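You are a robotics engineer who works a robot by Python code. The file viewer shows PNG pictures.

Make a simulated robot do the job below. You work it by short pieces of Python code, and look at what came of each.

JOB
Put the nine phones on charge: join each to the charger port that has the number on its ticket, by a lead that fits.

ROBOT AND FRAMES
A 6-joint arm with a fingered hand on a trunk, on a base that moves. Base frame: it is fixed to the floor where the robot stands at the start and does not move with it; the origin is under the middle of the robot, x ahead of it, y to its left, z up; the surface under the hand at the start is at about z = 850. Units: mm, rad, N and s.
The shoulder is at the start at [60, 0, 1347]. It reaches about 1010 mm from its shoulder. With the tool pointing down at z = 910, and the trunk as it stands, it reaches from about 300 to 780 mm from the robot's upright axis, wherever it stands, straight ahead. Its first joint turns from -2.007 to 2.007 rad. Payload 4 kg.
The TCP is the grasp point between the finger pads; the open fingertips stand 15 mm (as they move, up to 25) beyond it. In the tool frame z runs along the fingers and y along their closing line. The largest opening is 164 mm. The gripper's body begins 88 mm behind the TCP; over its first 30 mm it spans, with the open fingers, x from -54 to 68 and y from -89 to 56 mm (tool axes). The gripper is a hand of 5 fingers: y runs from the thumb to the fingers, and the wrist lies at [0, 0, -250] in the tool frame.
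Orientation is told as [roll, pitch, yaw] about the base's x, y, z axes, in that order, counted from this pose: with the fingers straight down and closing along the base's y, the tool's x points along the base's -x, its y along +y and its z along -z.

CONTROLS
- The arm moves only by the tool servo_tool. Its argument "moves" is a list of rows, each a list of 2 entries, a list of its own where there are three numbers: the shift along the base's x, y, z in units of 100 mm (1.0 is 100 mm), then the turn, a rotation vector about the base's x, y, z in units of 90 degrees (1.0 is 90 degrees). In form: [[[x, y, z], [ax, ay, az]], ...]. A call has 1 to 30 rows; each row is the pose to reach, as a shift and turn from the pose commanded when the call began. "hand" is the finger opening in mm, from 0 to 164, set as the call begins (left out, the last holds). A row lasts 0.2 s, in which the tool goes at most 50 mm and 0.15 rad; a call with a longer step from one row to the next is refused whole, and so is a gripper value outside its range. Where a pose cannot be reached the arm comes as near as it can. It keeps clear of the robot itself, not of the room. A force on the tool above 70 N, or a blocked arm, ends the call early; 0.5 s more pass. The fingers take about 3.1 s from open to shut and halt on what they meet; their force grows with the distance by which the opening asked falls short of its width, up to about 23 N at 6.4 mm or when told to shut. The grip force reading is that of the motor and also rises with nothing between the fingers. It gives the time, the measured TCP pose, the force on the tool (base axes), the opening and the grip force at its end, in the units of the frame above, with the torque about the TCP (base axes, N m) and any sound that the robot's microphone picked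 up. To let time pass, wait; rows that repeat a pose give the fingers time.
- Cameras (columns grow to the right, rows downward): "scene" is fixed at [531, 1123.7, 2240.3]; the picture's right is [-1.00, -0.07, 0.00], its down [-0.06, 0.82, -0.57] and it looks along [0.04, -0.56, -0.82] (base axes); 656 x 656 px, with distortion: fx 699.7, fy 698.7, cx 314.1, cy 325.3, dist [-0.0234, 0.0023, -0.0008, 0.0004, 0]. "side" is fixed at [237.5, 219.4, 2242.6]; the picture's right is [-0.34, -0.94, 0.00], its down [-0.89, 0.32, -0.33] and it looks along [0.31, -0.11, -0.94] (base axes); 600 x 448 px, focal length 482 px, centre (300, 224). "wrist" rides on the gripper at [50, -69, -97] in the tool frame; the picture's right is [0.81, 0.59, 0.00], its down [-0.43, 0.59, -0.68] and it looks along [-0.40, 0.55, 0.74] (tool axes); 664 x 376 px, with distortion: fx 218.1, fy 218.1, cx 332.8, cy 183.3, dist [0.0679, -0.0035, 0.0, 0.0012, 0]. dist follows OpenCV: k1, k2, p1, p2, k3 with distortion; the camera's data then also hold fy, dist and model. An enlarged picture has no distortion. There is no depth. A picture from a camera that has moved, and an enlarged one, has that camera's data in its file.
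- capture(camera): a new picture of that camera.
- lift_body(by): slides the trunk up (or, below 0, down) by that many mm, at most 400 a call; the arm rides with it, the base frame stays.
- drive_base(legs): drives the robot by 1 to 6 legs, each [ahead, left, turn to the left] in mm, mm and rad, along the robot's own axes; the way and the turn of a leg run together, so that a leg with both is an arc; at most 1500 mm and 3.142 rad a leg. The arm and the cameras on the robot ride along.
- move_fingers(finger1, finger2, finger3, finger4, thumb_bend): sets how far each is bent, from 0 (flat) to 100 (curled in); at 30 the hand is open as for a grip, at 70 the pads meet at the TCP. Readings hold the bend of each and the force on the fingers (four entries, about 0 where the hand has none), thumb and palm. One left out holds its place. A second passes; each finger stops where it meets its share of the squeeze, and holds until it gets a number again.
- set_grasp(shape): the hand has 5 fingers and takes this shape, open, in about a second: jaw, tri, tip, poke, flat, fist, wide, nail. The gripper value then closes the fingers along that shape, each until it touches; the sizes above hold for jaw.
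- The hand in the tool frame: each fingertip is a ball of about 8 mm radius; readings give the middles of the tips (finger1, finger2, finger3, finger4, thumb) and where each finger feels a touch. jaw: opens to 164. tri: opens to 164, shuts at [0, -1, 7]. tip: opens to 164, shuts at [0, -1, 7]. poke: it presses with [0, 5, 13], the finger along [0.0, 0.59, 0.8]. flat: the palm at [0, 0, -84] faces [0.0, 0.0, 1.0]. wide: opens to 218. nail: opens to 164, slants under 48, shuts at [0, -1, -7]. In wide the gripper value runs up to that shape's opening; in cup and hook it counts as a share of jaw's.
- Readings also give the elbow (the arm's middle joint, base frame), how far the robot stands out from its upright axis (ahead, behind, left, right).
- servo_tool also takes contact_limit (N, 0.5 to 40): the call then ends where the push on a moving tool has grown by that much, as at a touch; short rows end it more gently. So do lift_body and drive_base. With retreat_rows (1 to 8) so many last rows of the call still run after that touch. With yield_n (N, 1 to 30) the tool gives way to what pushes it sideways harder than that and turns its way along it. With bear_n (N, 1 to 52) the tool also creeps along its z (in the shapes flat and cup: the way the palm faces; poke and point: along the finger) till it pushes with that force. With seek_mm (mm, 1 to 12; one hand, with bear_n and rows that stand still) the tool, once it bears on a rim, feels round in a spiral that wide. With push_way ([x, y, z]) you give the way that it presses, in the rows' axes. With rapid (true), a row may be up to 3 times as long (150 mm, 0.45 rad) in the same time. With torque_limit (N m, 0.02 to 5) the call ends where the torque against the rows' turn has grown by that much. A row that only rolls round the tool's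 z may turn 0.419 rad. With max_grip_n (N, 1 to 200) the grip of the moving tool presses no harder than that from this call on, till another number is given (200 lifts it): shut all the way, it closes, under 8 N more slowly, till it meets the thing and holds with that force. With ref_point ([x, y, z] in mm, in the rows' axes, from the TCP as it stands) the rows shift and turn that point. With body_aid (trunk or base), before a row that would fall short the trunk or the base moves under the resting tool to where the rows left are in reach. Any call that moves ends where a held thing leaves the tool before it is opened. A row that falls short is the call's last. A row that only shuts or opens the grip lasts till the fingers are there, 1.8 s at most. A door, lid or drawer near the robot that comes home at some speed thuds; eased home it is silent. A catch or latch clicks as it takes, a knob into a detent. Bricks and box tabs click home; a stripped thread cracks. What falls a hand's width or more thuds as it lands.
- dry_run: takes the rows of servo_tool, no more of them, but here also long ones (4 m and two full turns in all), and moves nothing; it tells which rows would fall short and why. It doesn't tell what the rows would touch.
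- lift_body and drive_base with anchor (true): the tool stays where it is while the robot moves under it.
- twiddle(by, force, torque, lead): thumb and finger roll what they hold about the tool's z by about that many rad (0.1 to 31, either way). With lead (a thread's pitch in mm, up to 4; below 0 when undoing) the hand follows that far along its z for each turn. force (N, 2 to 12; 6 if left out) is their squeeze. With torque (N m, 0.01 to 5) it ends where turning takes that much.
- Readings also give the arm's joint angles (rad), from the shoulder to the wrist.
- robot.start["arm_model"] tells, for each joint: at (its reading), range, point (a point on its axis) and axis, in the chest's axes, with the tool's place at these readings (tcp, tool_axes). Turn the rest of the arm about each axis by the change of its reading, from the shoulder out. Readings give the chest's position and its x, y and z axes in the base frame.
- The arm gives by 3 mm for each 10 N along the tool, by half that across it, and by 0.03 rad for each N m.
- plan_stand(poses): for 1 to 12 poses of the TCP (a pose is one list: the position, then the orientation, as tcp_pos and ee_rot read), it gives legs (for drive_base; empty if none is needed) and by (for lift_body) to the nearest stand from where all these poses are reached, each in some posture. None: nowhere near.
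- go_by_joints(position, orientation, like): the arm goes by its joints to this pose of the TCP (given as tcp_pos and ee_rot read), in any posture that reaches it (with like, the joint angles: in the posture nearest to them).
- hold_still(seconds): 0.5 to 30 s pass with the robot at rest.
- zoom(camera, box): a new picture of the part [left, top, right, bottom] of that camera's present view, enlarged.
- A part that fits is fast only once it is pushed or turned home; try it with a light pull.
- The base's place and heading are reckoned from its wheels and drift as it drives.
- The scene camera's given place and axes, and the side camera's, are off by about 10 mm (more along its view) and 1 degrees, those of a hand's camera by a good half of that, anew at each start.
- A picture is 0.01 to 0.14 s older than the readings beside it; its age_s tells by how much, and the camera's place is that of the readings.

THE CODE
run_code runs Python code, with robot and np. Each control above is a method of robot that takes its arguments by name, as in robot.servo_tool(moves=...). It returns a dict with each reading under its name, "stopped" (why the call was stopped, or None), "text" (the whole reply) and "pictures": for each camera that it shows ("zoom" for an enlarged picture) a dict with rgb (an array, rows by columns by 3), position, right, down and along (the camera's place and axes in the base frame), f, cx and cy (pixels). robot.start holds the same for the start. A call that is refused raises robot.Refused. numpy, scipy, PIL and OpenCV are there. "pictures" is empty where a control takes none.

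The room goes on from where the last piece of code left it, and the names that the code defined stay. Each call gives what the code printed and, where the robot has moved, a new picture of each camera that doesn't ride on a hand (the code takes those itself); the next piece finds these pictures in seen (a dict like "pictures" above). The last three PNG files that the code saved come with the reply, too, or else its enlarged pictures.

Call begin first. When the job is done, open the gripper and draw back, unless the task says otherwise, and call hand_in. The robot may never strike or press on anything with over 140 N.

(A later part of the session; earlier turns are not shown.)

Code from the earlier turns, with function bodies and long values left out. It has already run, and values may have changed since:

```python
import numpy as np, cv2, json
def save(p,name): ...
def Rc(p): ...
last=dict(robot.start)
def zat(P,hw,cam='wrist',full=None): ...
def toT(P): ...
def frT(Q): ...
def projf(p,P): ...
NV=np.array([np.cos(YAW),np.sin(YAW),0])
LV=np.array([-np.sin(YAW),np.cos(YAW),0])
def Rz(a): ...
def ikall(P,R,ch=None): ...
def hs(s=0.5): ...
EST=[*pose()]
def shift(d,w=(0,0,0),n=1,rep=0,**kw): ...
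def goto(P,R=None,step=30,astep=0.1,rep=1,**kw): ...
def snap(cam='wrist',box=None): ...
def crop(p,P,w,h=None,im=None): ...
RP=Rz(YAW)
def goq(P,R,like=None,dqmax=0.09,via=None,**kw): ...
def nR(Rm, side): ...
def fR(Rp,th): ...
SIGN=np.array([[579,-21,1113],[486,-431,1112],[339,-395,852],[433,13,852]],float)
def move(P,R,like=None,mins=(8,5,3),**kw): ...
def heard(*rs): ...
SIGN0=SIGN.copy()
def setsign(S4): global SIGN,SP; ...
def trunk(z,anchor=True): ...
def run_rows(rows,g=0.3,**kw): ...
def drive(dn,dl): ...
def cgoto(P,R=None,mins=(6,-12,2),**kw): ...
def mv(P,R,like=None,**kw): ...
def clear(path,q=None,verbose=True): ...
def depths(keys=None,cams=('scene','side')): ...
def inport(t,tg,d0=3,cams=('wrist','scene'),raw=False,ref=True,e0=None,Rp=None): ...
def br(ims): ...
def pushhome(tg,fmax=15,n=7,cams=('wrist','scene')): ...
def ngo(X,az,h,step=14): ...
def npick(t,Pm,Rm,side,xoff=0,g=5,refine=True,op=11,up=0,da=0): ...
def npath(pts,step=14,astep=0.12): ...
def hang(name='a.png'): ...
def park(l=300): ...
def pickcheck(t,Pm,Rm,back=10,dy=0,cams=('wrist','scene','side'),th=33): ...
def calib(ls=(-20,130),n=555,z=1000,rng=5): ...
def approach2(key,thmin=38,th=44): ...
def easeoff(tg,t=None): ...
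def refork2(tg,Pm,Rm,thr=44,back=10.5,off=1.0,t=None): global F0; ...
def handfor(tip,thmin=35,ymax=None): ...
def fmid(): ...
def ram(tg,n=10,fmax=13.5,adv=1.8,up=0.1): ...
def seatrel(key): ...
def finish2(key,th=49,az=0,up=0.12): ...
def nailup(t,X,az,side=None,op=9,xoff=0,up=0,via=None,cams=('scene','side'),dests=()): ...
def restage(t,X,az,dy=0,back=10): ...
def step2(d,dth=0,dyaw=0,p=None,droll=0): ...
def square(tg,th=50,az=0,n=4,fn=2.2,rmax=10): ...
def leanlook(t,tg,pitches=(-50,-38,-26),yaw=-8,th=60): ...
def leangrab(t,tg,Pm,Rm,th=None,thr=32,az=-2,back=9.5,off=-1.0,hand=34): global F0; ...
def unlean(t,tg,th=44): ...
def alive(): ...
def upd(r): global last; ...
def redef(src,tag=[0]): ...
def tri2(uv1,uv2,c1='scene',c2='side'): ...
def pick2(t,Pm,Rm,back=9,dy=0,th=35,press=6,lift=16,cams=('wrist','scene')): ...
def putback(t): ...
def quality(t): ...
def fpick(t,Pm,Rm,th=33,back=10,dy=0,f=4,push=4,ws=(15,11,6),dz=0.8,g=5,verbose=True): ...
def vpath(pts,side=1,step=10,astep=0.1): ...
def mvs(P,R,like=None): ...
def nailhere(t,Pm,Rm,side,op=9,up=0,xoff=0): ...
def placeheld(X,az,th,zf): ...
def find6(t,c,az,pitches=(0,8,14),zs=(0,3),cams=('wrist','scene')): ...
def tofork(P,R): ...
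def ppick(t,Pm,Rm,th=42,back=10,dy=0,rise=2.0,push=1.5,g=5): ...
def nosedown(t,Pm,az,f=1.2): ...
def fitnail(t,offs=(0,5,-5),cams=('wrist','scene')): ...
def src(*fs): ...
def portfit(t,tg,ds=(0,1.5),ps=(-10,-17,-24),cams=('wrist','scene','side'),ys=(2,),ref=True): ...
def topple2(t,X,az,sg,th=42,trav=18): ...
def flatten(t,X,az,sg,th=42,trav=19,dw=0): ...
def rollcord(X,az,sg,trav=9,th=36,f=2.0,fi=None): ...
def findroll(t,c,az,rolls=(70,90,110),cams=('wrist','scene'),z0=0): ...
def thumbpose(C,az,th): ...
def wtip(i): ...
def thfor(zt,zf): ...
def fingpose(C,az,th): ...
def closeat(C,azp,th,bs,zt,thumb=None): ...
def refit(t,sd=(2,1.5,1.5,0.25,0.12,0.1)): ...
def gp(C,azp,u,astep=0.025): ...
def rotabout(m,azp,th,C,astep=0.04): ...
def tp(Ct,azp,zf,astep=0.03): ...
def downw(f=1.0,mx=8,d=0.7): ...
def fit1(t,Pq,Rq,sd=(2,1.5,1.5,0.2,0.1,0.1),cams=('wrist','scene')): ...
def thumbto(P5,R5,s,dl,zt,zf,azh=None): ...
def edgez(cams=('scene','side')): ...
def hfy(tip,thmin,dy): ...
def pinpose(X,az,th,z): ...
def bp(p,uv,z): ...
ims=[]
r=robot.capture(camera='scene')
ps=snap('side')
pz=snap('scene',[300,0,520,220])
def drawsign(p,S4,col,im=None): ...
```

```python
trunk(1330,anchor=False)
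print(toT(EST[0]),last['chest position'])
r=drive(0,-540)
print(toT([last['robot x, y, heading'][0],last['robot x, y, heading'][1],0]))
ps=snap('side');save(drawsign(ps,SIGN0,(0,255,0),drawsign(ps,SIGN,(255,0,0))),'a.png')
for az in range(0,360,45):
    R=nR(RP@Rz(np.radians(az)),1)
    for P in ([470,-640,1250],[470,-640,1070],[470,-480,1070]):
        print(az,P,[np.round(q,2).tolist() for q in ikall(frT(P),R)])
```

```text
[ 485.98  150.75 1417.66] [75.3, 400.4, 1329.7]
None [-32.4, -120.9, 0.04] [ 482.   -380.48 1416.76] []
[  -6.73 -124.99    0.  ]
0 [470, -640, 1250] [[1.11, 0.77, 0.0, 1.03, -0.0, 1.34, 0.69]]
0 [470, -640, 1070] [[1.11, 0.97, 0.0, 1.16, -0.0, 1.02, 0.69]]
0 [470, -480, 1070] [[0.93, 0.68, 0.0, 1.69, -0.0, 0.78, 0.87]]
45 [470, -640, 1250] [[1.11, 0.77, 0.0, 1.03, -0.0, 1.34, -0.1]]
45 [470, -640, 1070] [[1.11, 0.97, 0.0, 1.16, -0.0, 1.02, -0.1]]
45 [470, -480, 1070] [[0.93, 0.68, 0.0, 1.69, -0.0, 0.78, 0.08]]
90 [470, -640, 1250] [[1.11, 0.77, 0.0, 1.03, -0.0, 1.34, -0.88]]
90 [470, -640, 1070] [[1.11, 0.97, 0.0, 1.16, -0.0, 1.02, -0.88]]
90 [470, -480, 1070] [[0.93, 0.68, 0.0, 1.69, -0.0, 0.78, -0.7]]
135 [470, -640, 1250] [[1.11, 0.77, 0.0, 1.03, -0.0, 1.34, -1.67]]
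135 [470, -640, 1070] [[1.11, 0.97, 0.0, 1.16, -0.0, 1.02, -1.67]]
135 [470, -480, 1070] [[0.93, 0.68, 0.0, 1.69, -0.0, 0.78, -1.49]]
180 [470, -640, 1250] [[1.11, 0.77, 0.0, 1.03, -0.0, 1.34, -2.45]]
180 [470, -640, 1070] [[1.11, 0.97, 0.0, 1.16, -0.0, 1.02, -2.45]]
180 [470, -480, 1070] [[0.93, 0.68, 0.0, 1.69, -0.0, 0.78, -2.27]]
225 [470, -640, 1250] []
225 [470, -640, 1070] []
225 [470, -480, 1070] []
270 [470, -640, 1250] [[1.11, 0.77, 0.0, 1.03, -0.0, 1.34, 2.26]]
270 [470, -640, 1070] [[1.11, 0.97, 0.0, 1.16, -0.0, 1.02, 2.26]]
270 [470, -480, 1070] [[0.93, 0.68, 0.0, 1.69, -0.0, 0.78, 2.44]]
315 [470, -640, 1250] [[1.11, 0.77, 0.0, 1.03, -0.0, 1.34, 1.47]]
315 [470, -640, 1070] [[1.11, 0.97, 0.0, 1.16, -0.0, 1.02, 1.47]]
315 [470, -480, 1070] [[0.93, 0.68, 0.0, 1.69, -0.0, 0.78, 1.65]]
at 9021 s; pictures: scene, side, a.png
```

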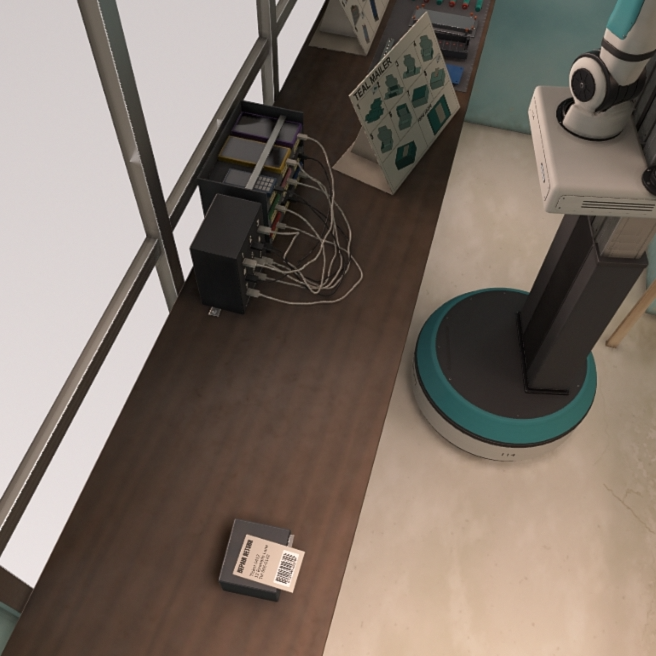

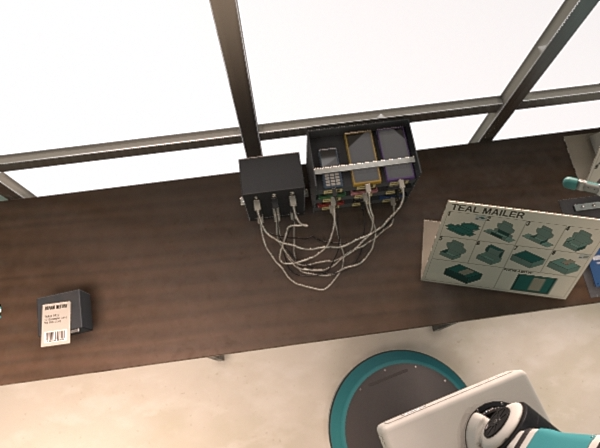

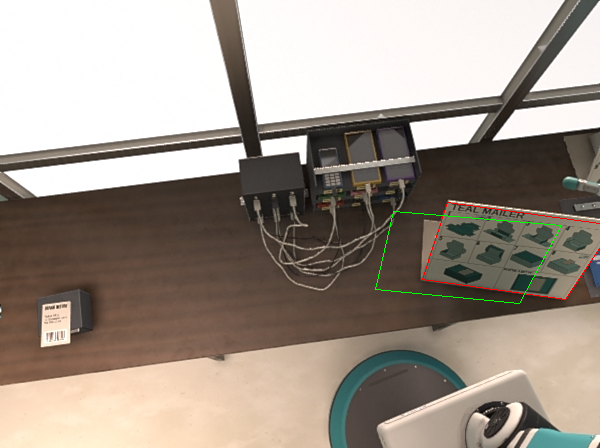

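```python
r=upd(robot.set_grasp(shape='fist'));print(r['text'][:900])
RV=np.array([-NV,LV,[0,0,-1.]]).T;print(np.linalg.det(RV))
P=frT([455,-655,1230]);qs=ikall(P,RV);print(qs)
pa=goq(P,RV,like=qs[0],plan=True)
print(len(pa));print(np.round([toT(p[0]) for p in pa[::3]]))
print(clear(pa[::2]+pa[-1:]))
save(snap('scene')['rgb'],'a.png')
```

```text
time: 9022.7
tcp_pos: [408.5, -462.7, 1417.6]
ee_rot: [-0.785, -0.001, 1.562]
wrist_force: [0.0, 0.7, -0.2]
ft_torque: [-0.02, 0.01, -0.01]
grip_width: 0.0
finger_force: 0.0
shape: fist
bend: [76.0, 82.0, 83.0, 85.0, 100.0]
finger forces: [0.1, 0.0, 0.0, 0.0, 0.0, 0.0]
fingertips: [[2.3, 3.3, -4.6], [-2.1, -2.7, -16.0], [-4.4, -12.1, -18.7], [16.3, -13.2, -21.7], [0.6, 19.8, -33.1]]
joint angles: [1.072, -0.106, 0.0, 1.998, -2.314, -0.962, -1.417]
elbow: [28.7, -119.4, 1684.6]
trunk travel left (down, up): [-858.0, 132.0]
robot x, y, heading: [-32.4, -121.0, 0.04]
stands out: [441.0, 329.0, 308.0, 429.0]
chest position: [-32.1, -122.0, 1329.7]
chest axes: [[0.9992, 0.0403, -0.0002], [-0.0403, 0.9992, 0.0], [0.0002, 0.0, 1.0]]
0.9999999999999999
[array([ 1.15,  0.79,  0.  ,  1.05, -0.  ,  1.3 , -2.49])]
39
[[ 498. -399. 1428.]
 [ 537. -457. 1459.]
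 [ 560. -520. 1487.]
 [ 567. -584. 1506.]
 [ 560. -645. 1512.]
 [ 542. -698. 1505.]
 [ 518. -739. 1485.]
 [ 492. -767. 1452.]
 [ 468. -779. 1410.]
 [ 450. -775. 1364.]
 [ 440. -756. 1318.]
 [ 439. -724. 1277.]
 [ 447. -684. 1245.]]
clear sign/table/faces [141. 375. 487.] q [ 1.15  0.79  0.    1.05 -0.    1.3  -2.49]
[np.float64(141.3612968214297), np.float64(375.100001800218), np.float64(486.65520462700704)]
at 9023 s; pictures: scene, side, a.png
```

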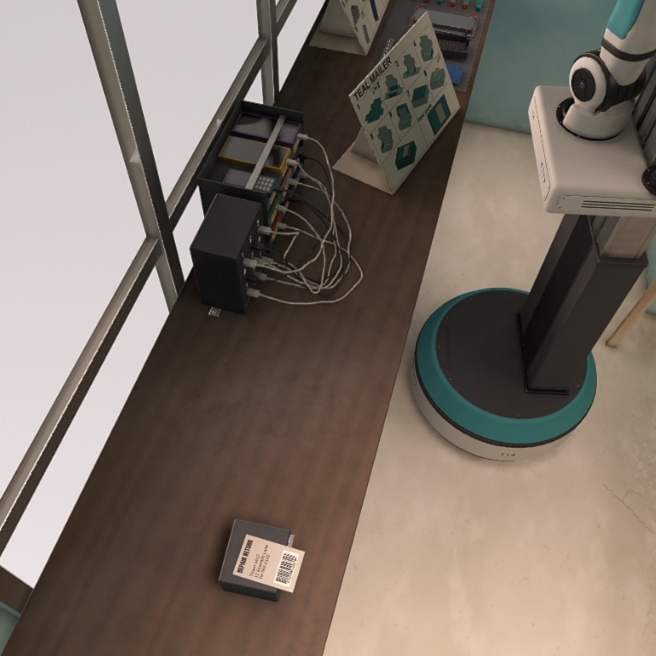

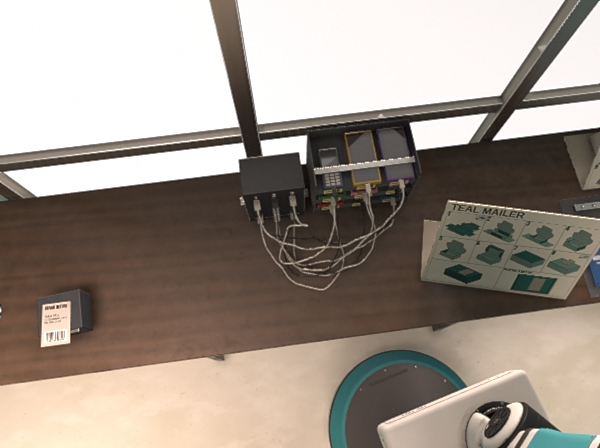

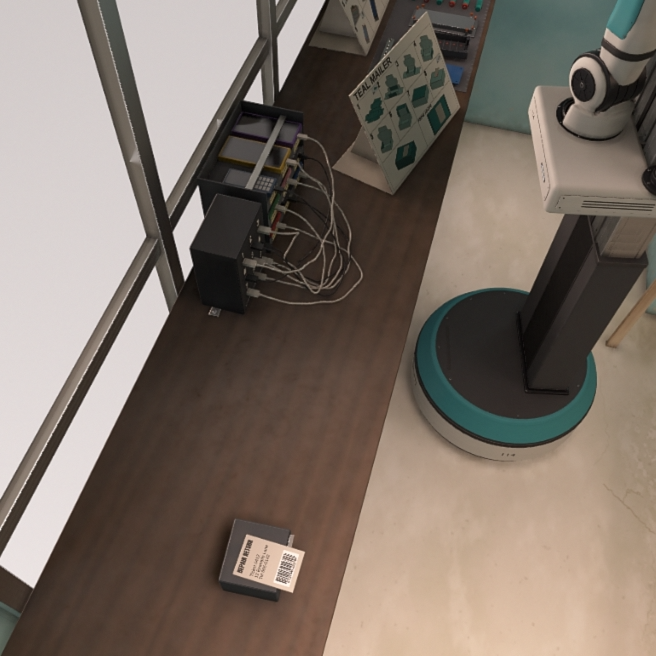

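```python
r=mvs(P,RV,like=qs[0]);hs();print(toT(EST[0]),last['joint angles'],last['wrist_force'])
pw=snap('wrist');im=drawsign(pw,SIGN,(255,0,0))
save(cv2.resize(im,None,fx=1.6,fy=1.6,interpolation=cv2.INTER_CUBIC),'a.png')
```

```text
[ 455.05 -655.09 1230.74] [1.148, 0.778, 0.0, 1.063, 0.002, 1.299, -2.491] [1.4, 0.0, 0.4]
at 9033 s; pictures: scene, side, a.png
```

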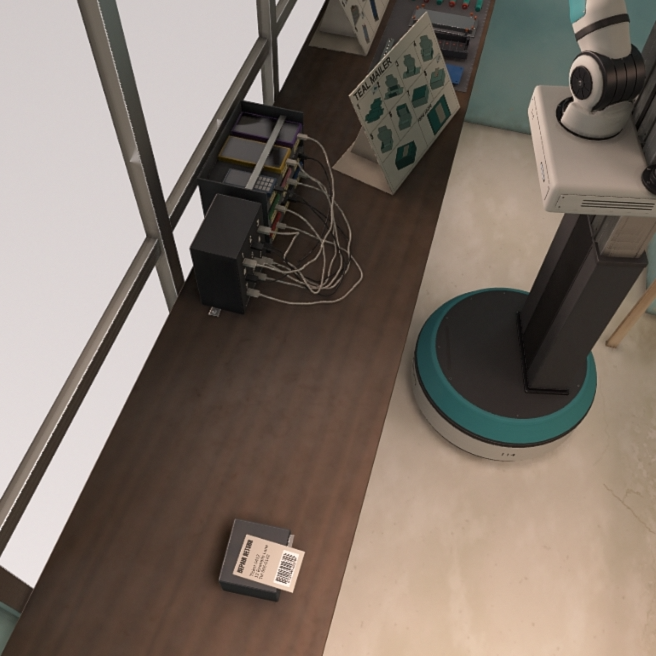

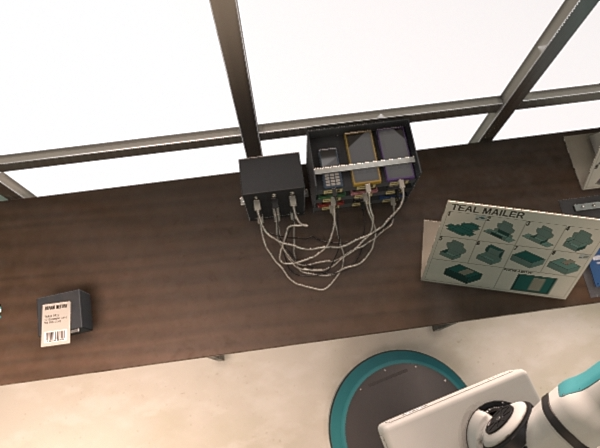

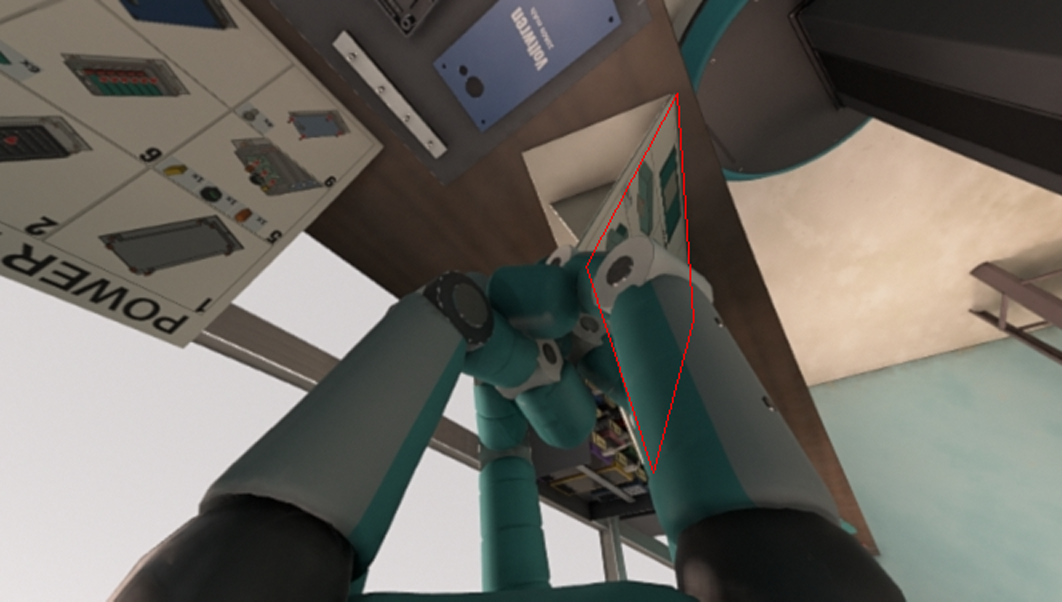

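```python
def hit(p,uv,z):
    K=np.array([[p['f'],0,p['cx']],[0,p.get('fy',p['f']),p['cy']],[0,0,1]])
    x=cv2.undistortPoints(np.array([[uv]],float),K,np.array(p.get('dist',[0]*5),float))[0,0]
    d=Rc(p).T@np.array([x[0],x[1],1]);o=np.array(p['position']);return toT(o+d*(z-o[2])/d[2])
for uv,z in (((383,148),852),((187,346),1113),((675,94),852),((523,153),852),((443,184),852)):
    print(uv,hit(pw,np.array(uv)/1.6,z).round())
r=goto(frT([465,-660,1130]),RV,step=20)
pw=snap('wrist');im=drawsign(pw,SIGN,(255,0,0))
save(cv2.resize(im,None,fx=1.6,fy=1.6,interpolation=cv2.INTER_CUBIC),'a.png')
print(toT(EST[0]),last['wrist_force'])
```

```text
(383, 148) [ 666. -693.  852.]
(187, 346) [ 807. -694. 1113.]
(675, 94) [ 334. -530.  852.]
(523, 153) [ 520. -582.  852.]
(443, 184) [ 638. -614.  852.]
[ 464.75 -659.93 1129.99] [-0.2, 0.6, -0.1]
at 9035 s; pictures: scene, side, a.png
```

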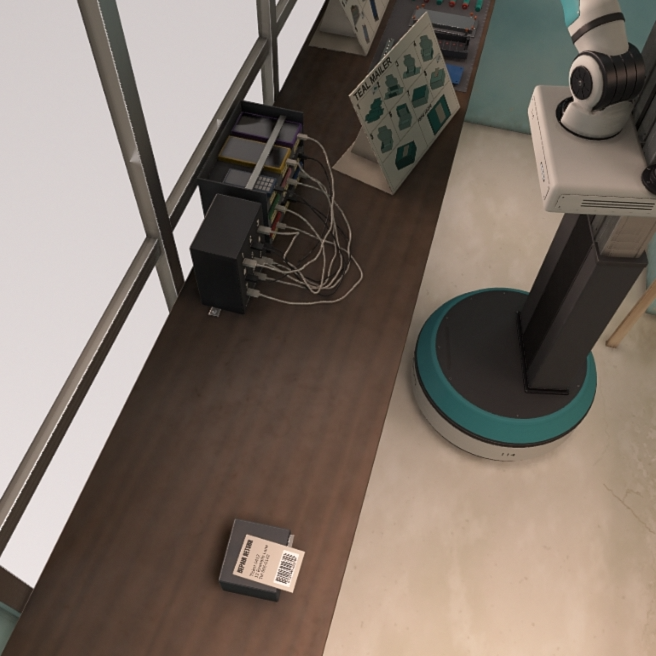

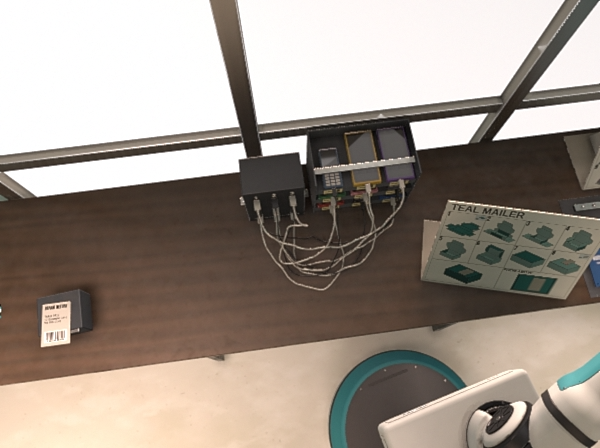

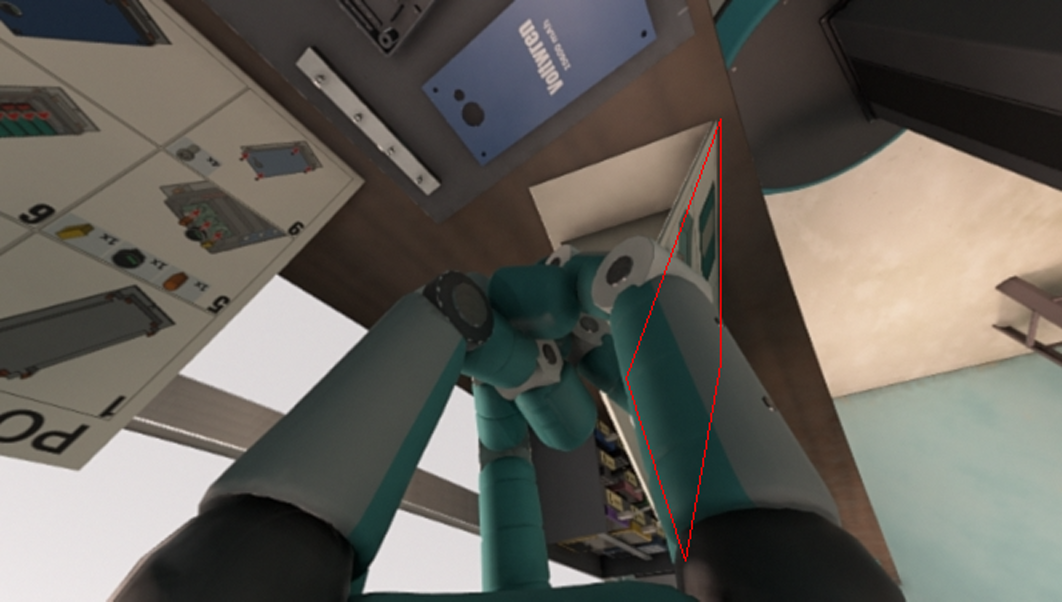

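```python
r=goto(frT([478,-660,1015]),RV,step=10,contact_limit=4)
pw=snap('wrist');im=drawsign(pw,SIGN,(255,0,0))
save(cv2.resize(im,None,fx=1.6,fy=1.6,interpolation=cv2.INTER_CUBIC),'a.png')
print(toT(EST[0]),last['wrist_force'],r['stopped'])
```

```text
[ 478.01 -660.14 1014.69] [-0.5, 0.9, 1.0] None
at 9040 s; pictures: scene, side, a.png
```

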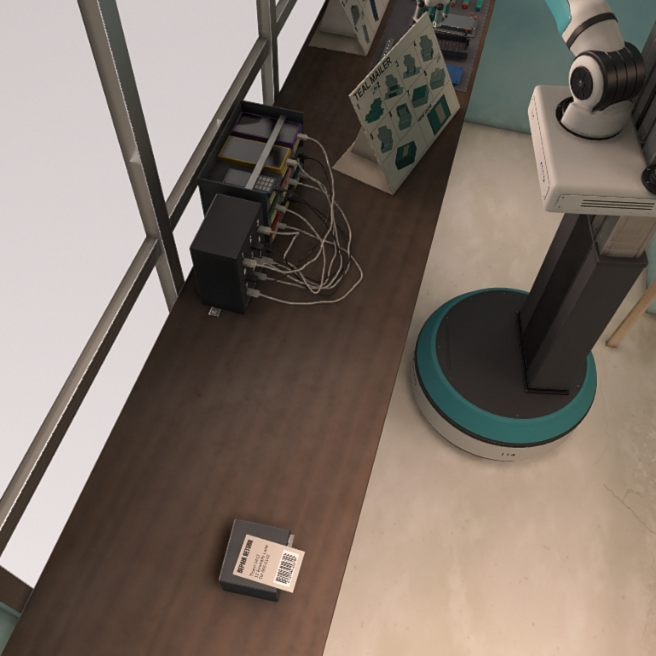

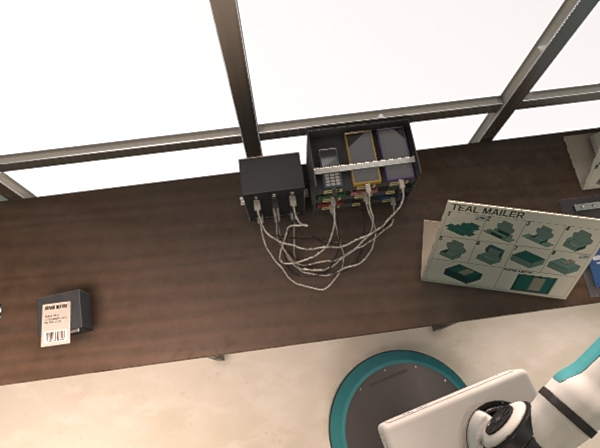

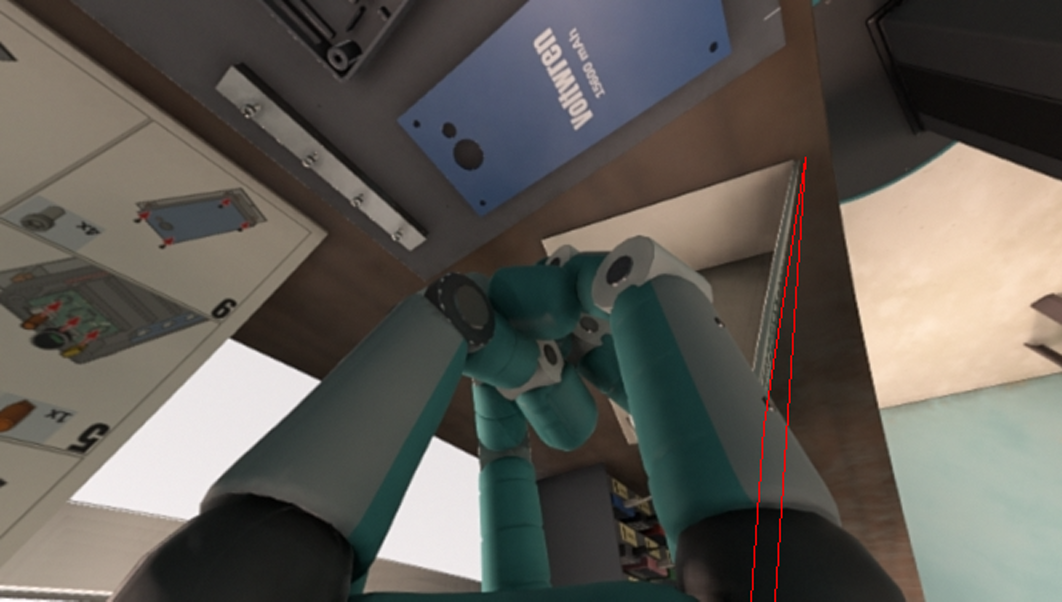

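```python
def pushs(dn,dl,n):
    r=shift(frT([dn,dl,0]),n=n,rep=0,contact_limit=8)
    print(toT(EST[0]).round(),toT(np.array(r['wrist_force'])).round(1),r['stopped'],heard(r),r['finger forces'])
    return r
for k in range(4):
    r=pushs(0 if k<2 else 2,22,4)
    if r['stopped']: break
ps=snap('side');pz=snap('scene',[280,0,520,240])
save(drawsign(ps,SIGN0,(0,255,0),drawsign(ps,SIGN,(255,0,0))),'a.png')
save(drawsign(pz,SIGN0,(0,255,0),drawsign(pz,SIGN,(255,0,0))),'b.png')
```

```text
[ 478. -639. 1015.] [-0.2  0.3  0.2] None [] [0.0, 0.1, 0.1, 0.1, 0.0, 0.0]
[ 478. -617. 1014.] [ 0.4 -1.   1. ] None [] [0.0, 0.0, 0.0, 0.0, 0.0, 0.5]
[ 480. -595. 1014.] [-0.7 -0.7  0.5] None [] [0.1, 0.0, 0.1, 0.1, 0.0, 0.9]
[ 483. -572. 1014.] [-0.4 -1.3  0.6] None [] [0.0, 0.0, 0.1, 0.0, 0.0, 1.0]
at 9046 s; pictures: scene, side, a.png, b.png
```

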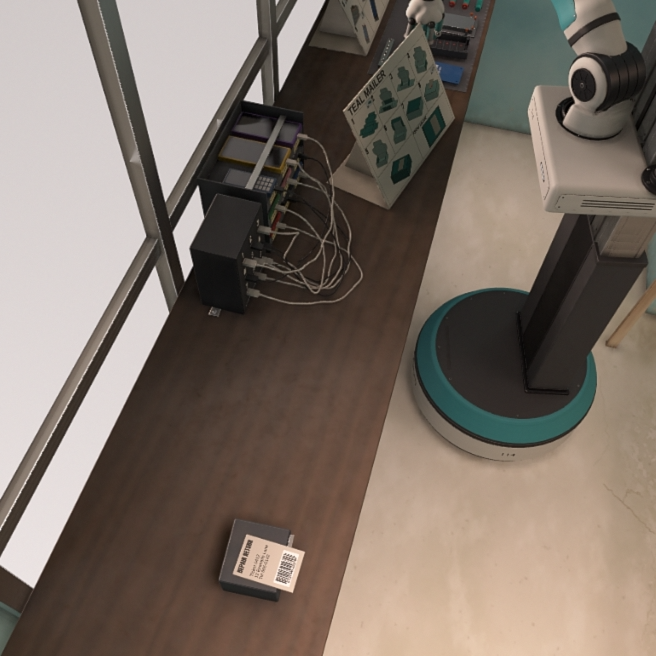

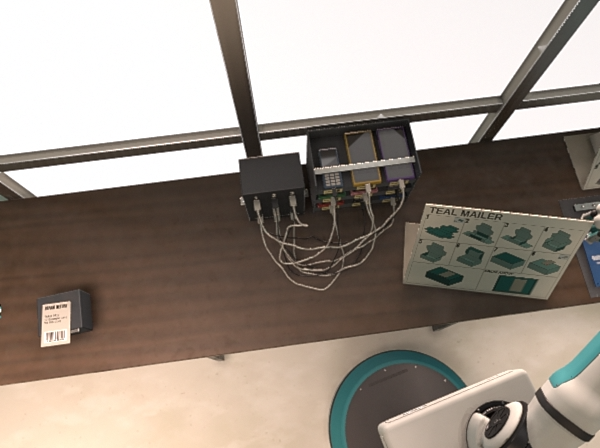

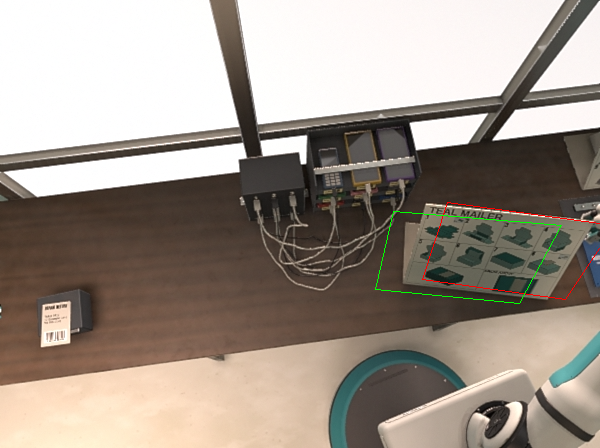

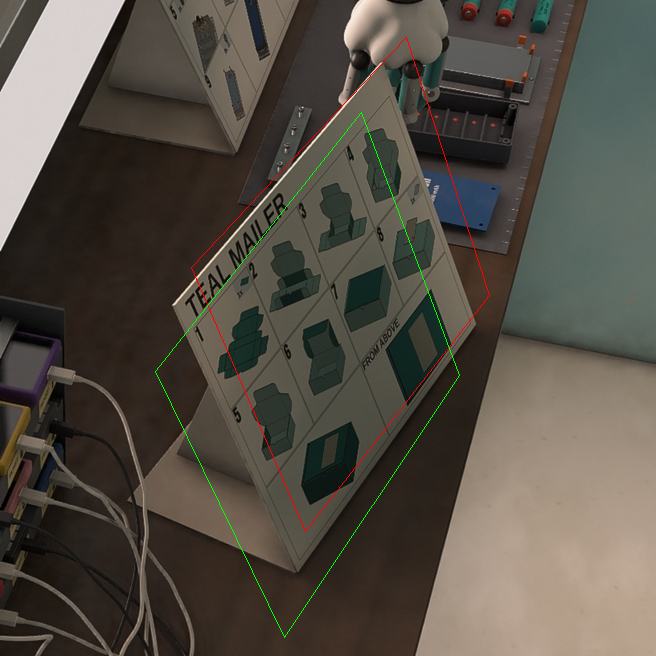

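```python
pz=snap('scene',[280,110,420,250]);ps=snap('side',[330,160,470,265])
print(pz['rgb'].shape,ps['rgb'].shape)
save(drawsign(pz,SIGN0,(0,255,0)),'a.png');save(drawsign(ps,SIGN0,(0,255,0)),'b.png')
```

```text
(656, 656, 3) (448, 600, 3)
at 9046 s; pictures: a.png, b.png
```

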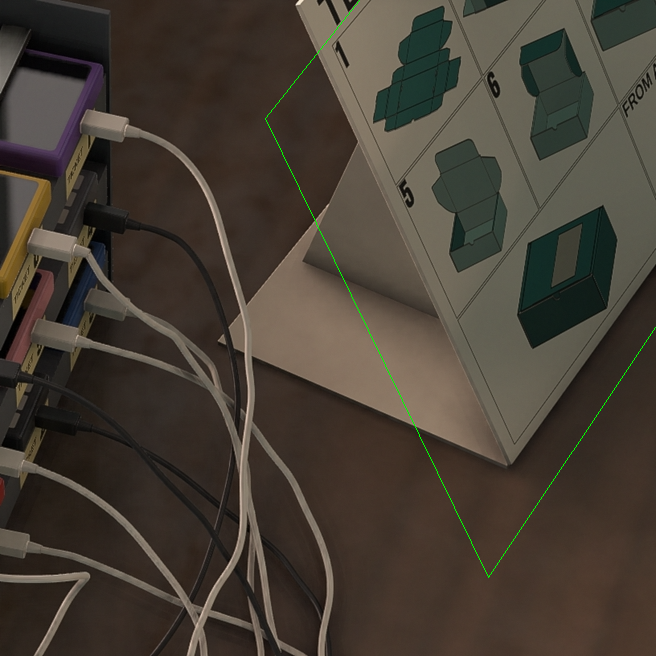

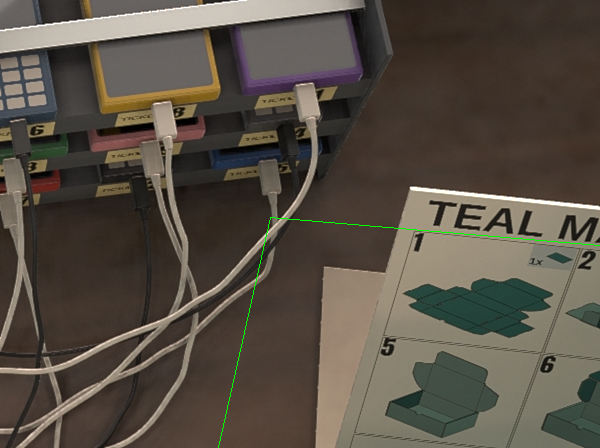

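```python
def ray_(p,uv):
    d=Rc(p).T@np.array([(uv[0]-p['cx'])/p['f'],(uv[1]-p['cy'])/p.get('fy',p['f']),1]);return np.array(p['position'],float),d/np.linalg.norm(d)
def tri_(a,b):
    o1,d1=ray_(pz,a);o2,d2=ray_(ps,b);t=np.linalg.lstsq(np.array([d1,-d2]).T,o2-o1,rcond=None)[0]
    A=o1+t[0]*d1;B=o2+t[1]*d2;return toT((A+B)/2),np.linalg.norm(A-B)
def dens(L):
    L=np.array(L,float);return np.vstack([np.linspace(L[i],L[i+1],20) for i in range(len(L)-1)])
print('plate',tri_((219,342),(324,267)),'top',tri_((297,2),(411,188)))
print('bottom-left',hit(pz,(510,465),852),'strut rear',hit(pz,(303,262),854))
cords={'purple':([(130,132),(190,170),(230,240),(248,320),(246,450),(238,540),(195,640)],[(314,120),(317,160),(295,200),(250,245),(200,295),(130,330),(0,372)]),
'black':([(130,222),(180,245),(220,295),(237,370),(235,470),(215,560),(160,650)],[(293,158),(296,190),(283,228),(235,275),(170,325),(90,350),(0,355)]),
'blue':([(128,310),(170,330),(208,355),(222,390),(245,470),(258,560),(275,640)],[(272,195),(273,240),(262,275),(210,318),(130,372),(60,400),(0,435)])}
for k,(a,b) in cords.items():
    B=dens(b);print(k)
    for u in a:
        c=[tri_(u,v) for v in B];i=int(np.argmin([x[1] for x in c]));print('  ',c[i][0].round(),round(c[i][1],1))
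save(pz['rgb'],'a.png')
```

```text
plate (array([ 625.39, -117.38,  851.09]), np.float64(0.7004364994109623)) top (array([ 585.84, -107.19, 1114.87]), np.float64(0.7898325279866326))
bottom-left [440.13 -71.54 852.  ] strut rear [ 594.53 -191.91  854.  ]
purple
   [ 669.  -83. 1028.] 0.3
   [ 632.  -71. 1021.] 0.2
   [ 598.  -32. 1016.] 0.1
   [579.  -2. 992.] 0.8
   [561.  63. 965.] 0.3
   [547. 129. 972.] 0.3
   [569. 130. 886.] 1.1
black
   [668. -81. 965.] 0.1
   [638. -74. 963.] 0.3
   [605. -43. 964.] 0.7
   [587. -10. 945.] 0.5
   [573.  38. 920.] 0.2
   [559. 136. 961.] 3.0
   [613.  44. 762.] 0.0
blue
   [668. -79. 901.] 0.8
   [643. -75. 896.] 0.4
   [617. -64. 895.] 0.1
   [604. -48. 887.] 0.7
   [576.   5. 885.] 0.2
   [552.  65. 884.] 0.0
   [524. 131. 902.] 0.5
at 9046 s; pictures: a.png
```

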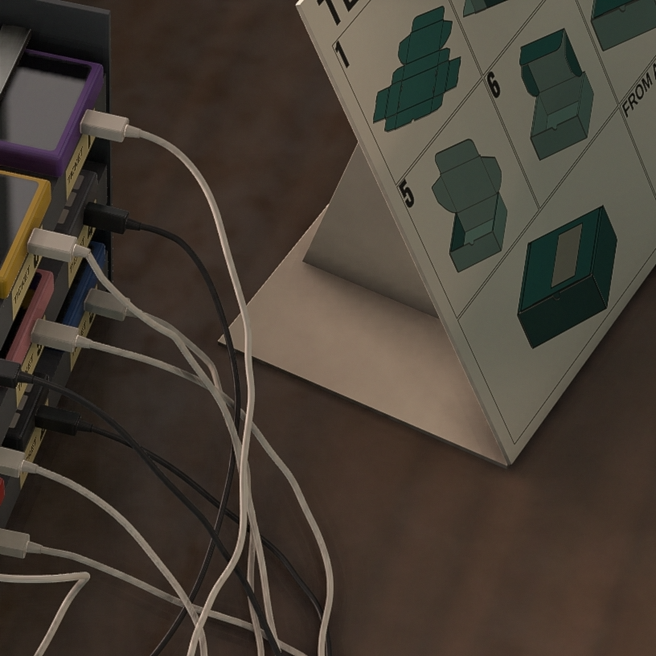

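```python
for k in range(4):
    r=pushs(1,20,4)
    if r['stopped']: break
pz=snap('scene',[280,20,520,260]);ps=snap('side',[330,150,590,345])
save(drawsign(pz,SIGN0,(0,255,0)),'a.png');save(drawsign(ps,SIGN0,(0,255,0)),'b.png')
```

```text
[ 484. -552. 1015.] [-0.4 -1.   0.7] None [] [0.0, 0.0, 0.0, 0.0, 0.1, 1.0]
[ 485. -532. 1015.] [ 0.3 -1.5  0.5] None [] [0.0, 0.0, 0.0, 0.0, 0.0, 1.1]
[ 486. -512. 1016.] [-0.  -0.8  0.8] None [] [0.0, 0.1, 0.0, 0.0, 0.0, 0.8]
[ 487. -492. 1015.] [-1.4  0.   0. ] None [] [0.0, 0.1, 0.1, 0.1, 0.1, 0.8]
at 9051 s; pictures: scene, side, a.png, b.png
```

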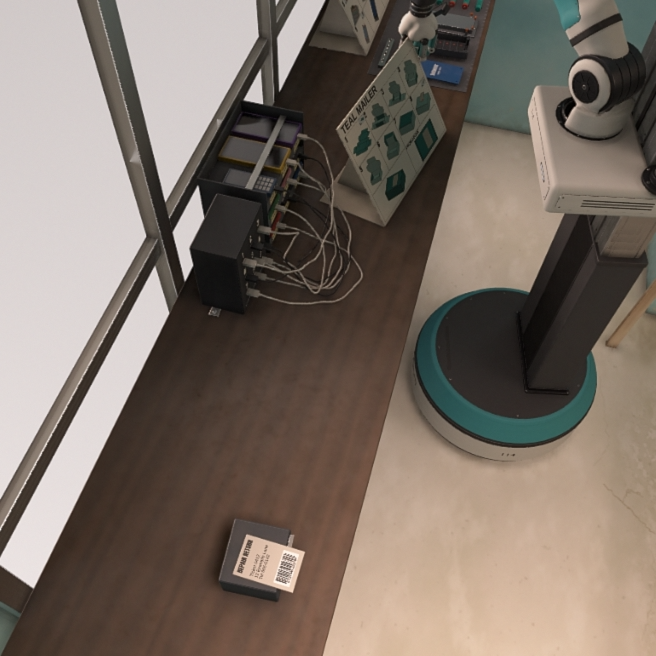

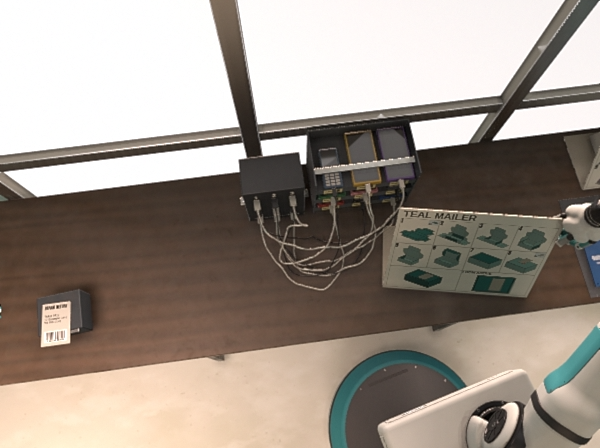

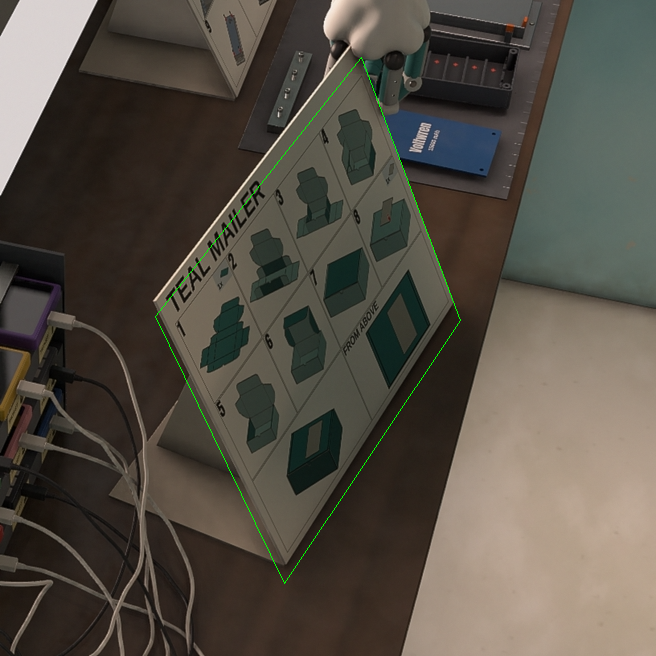

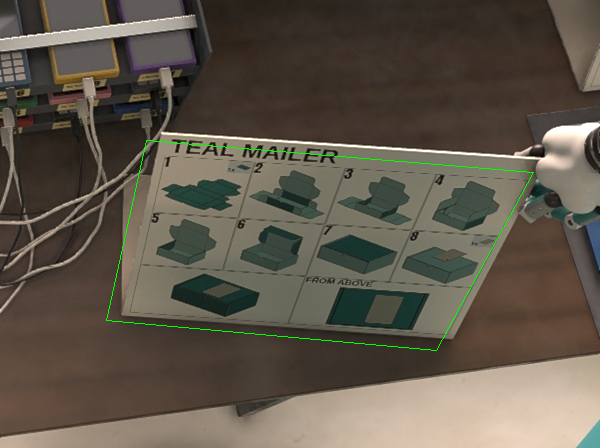

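```python
r=pushs(-1,10,3)
r=shift(frT([0,-45,0]),n=4);r=goto(frT([470,-540,1235]),RV,step=30)
print(toT(EST[0]),last['wrist_force'])
st=robot.start['pictures']
a=robot.capture(camera='scene')['pictures']['scene']['rgb'];b=robot.capture(camera='side')['pictures']['side']['rgb']
save(np.hstack([st['scene']['rgb'],a]),'a.png');save(np.hstack([st['side']['rgb'],b]),'b.png')
d=np.dstack([cv2.cvtColor(np.array(st['scene']['rgb']),cv2.COLOR_RGB2GRAY),cv2.cvtColor(a,cv2.COLOR_RGB2GRAY),cv2.cvtColor(a,cv2.COLOR_RGB2GRAY)])
save(cv2.resize(d,None,fx=1.6,fy=1.6,interpolation=cv2.INTER_CUBIC),'c.png')
```

```text
[ 486. -482. 1015.] [-0.5 -0.7 -0.1] None [] [0.0, 1.1, 0.1, 0.0, 0.1, 0.0]
[ 468.87 -540.1  1235.38] [-0.5, 0.0, 0.3]
at 9056 s; pictures: scene, side, a.png, b.png, c.png
```

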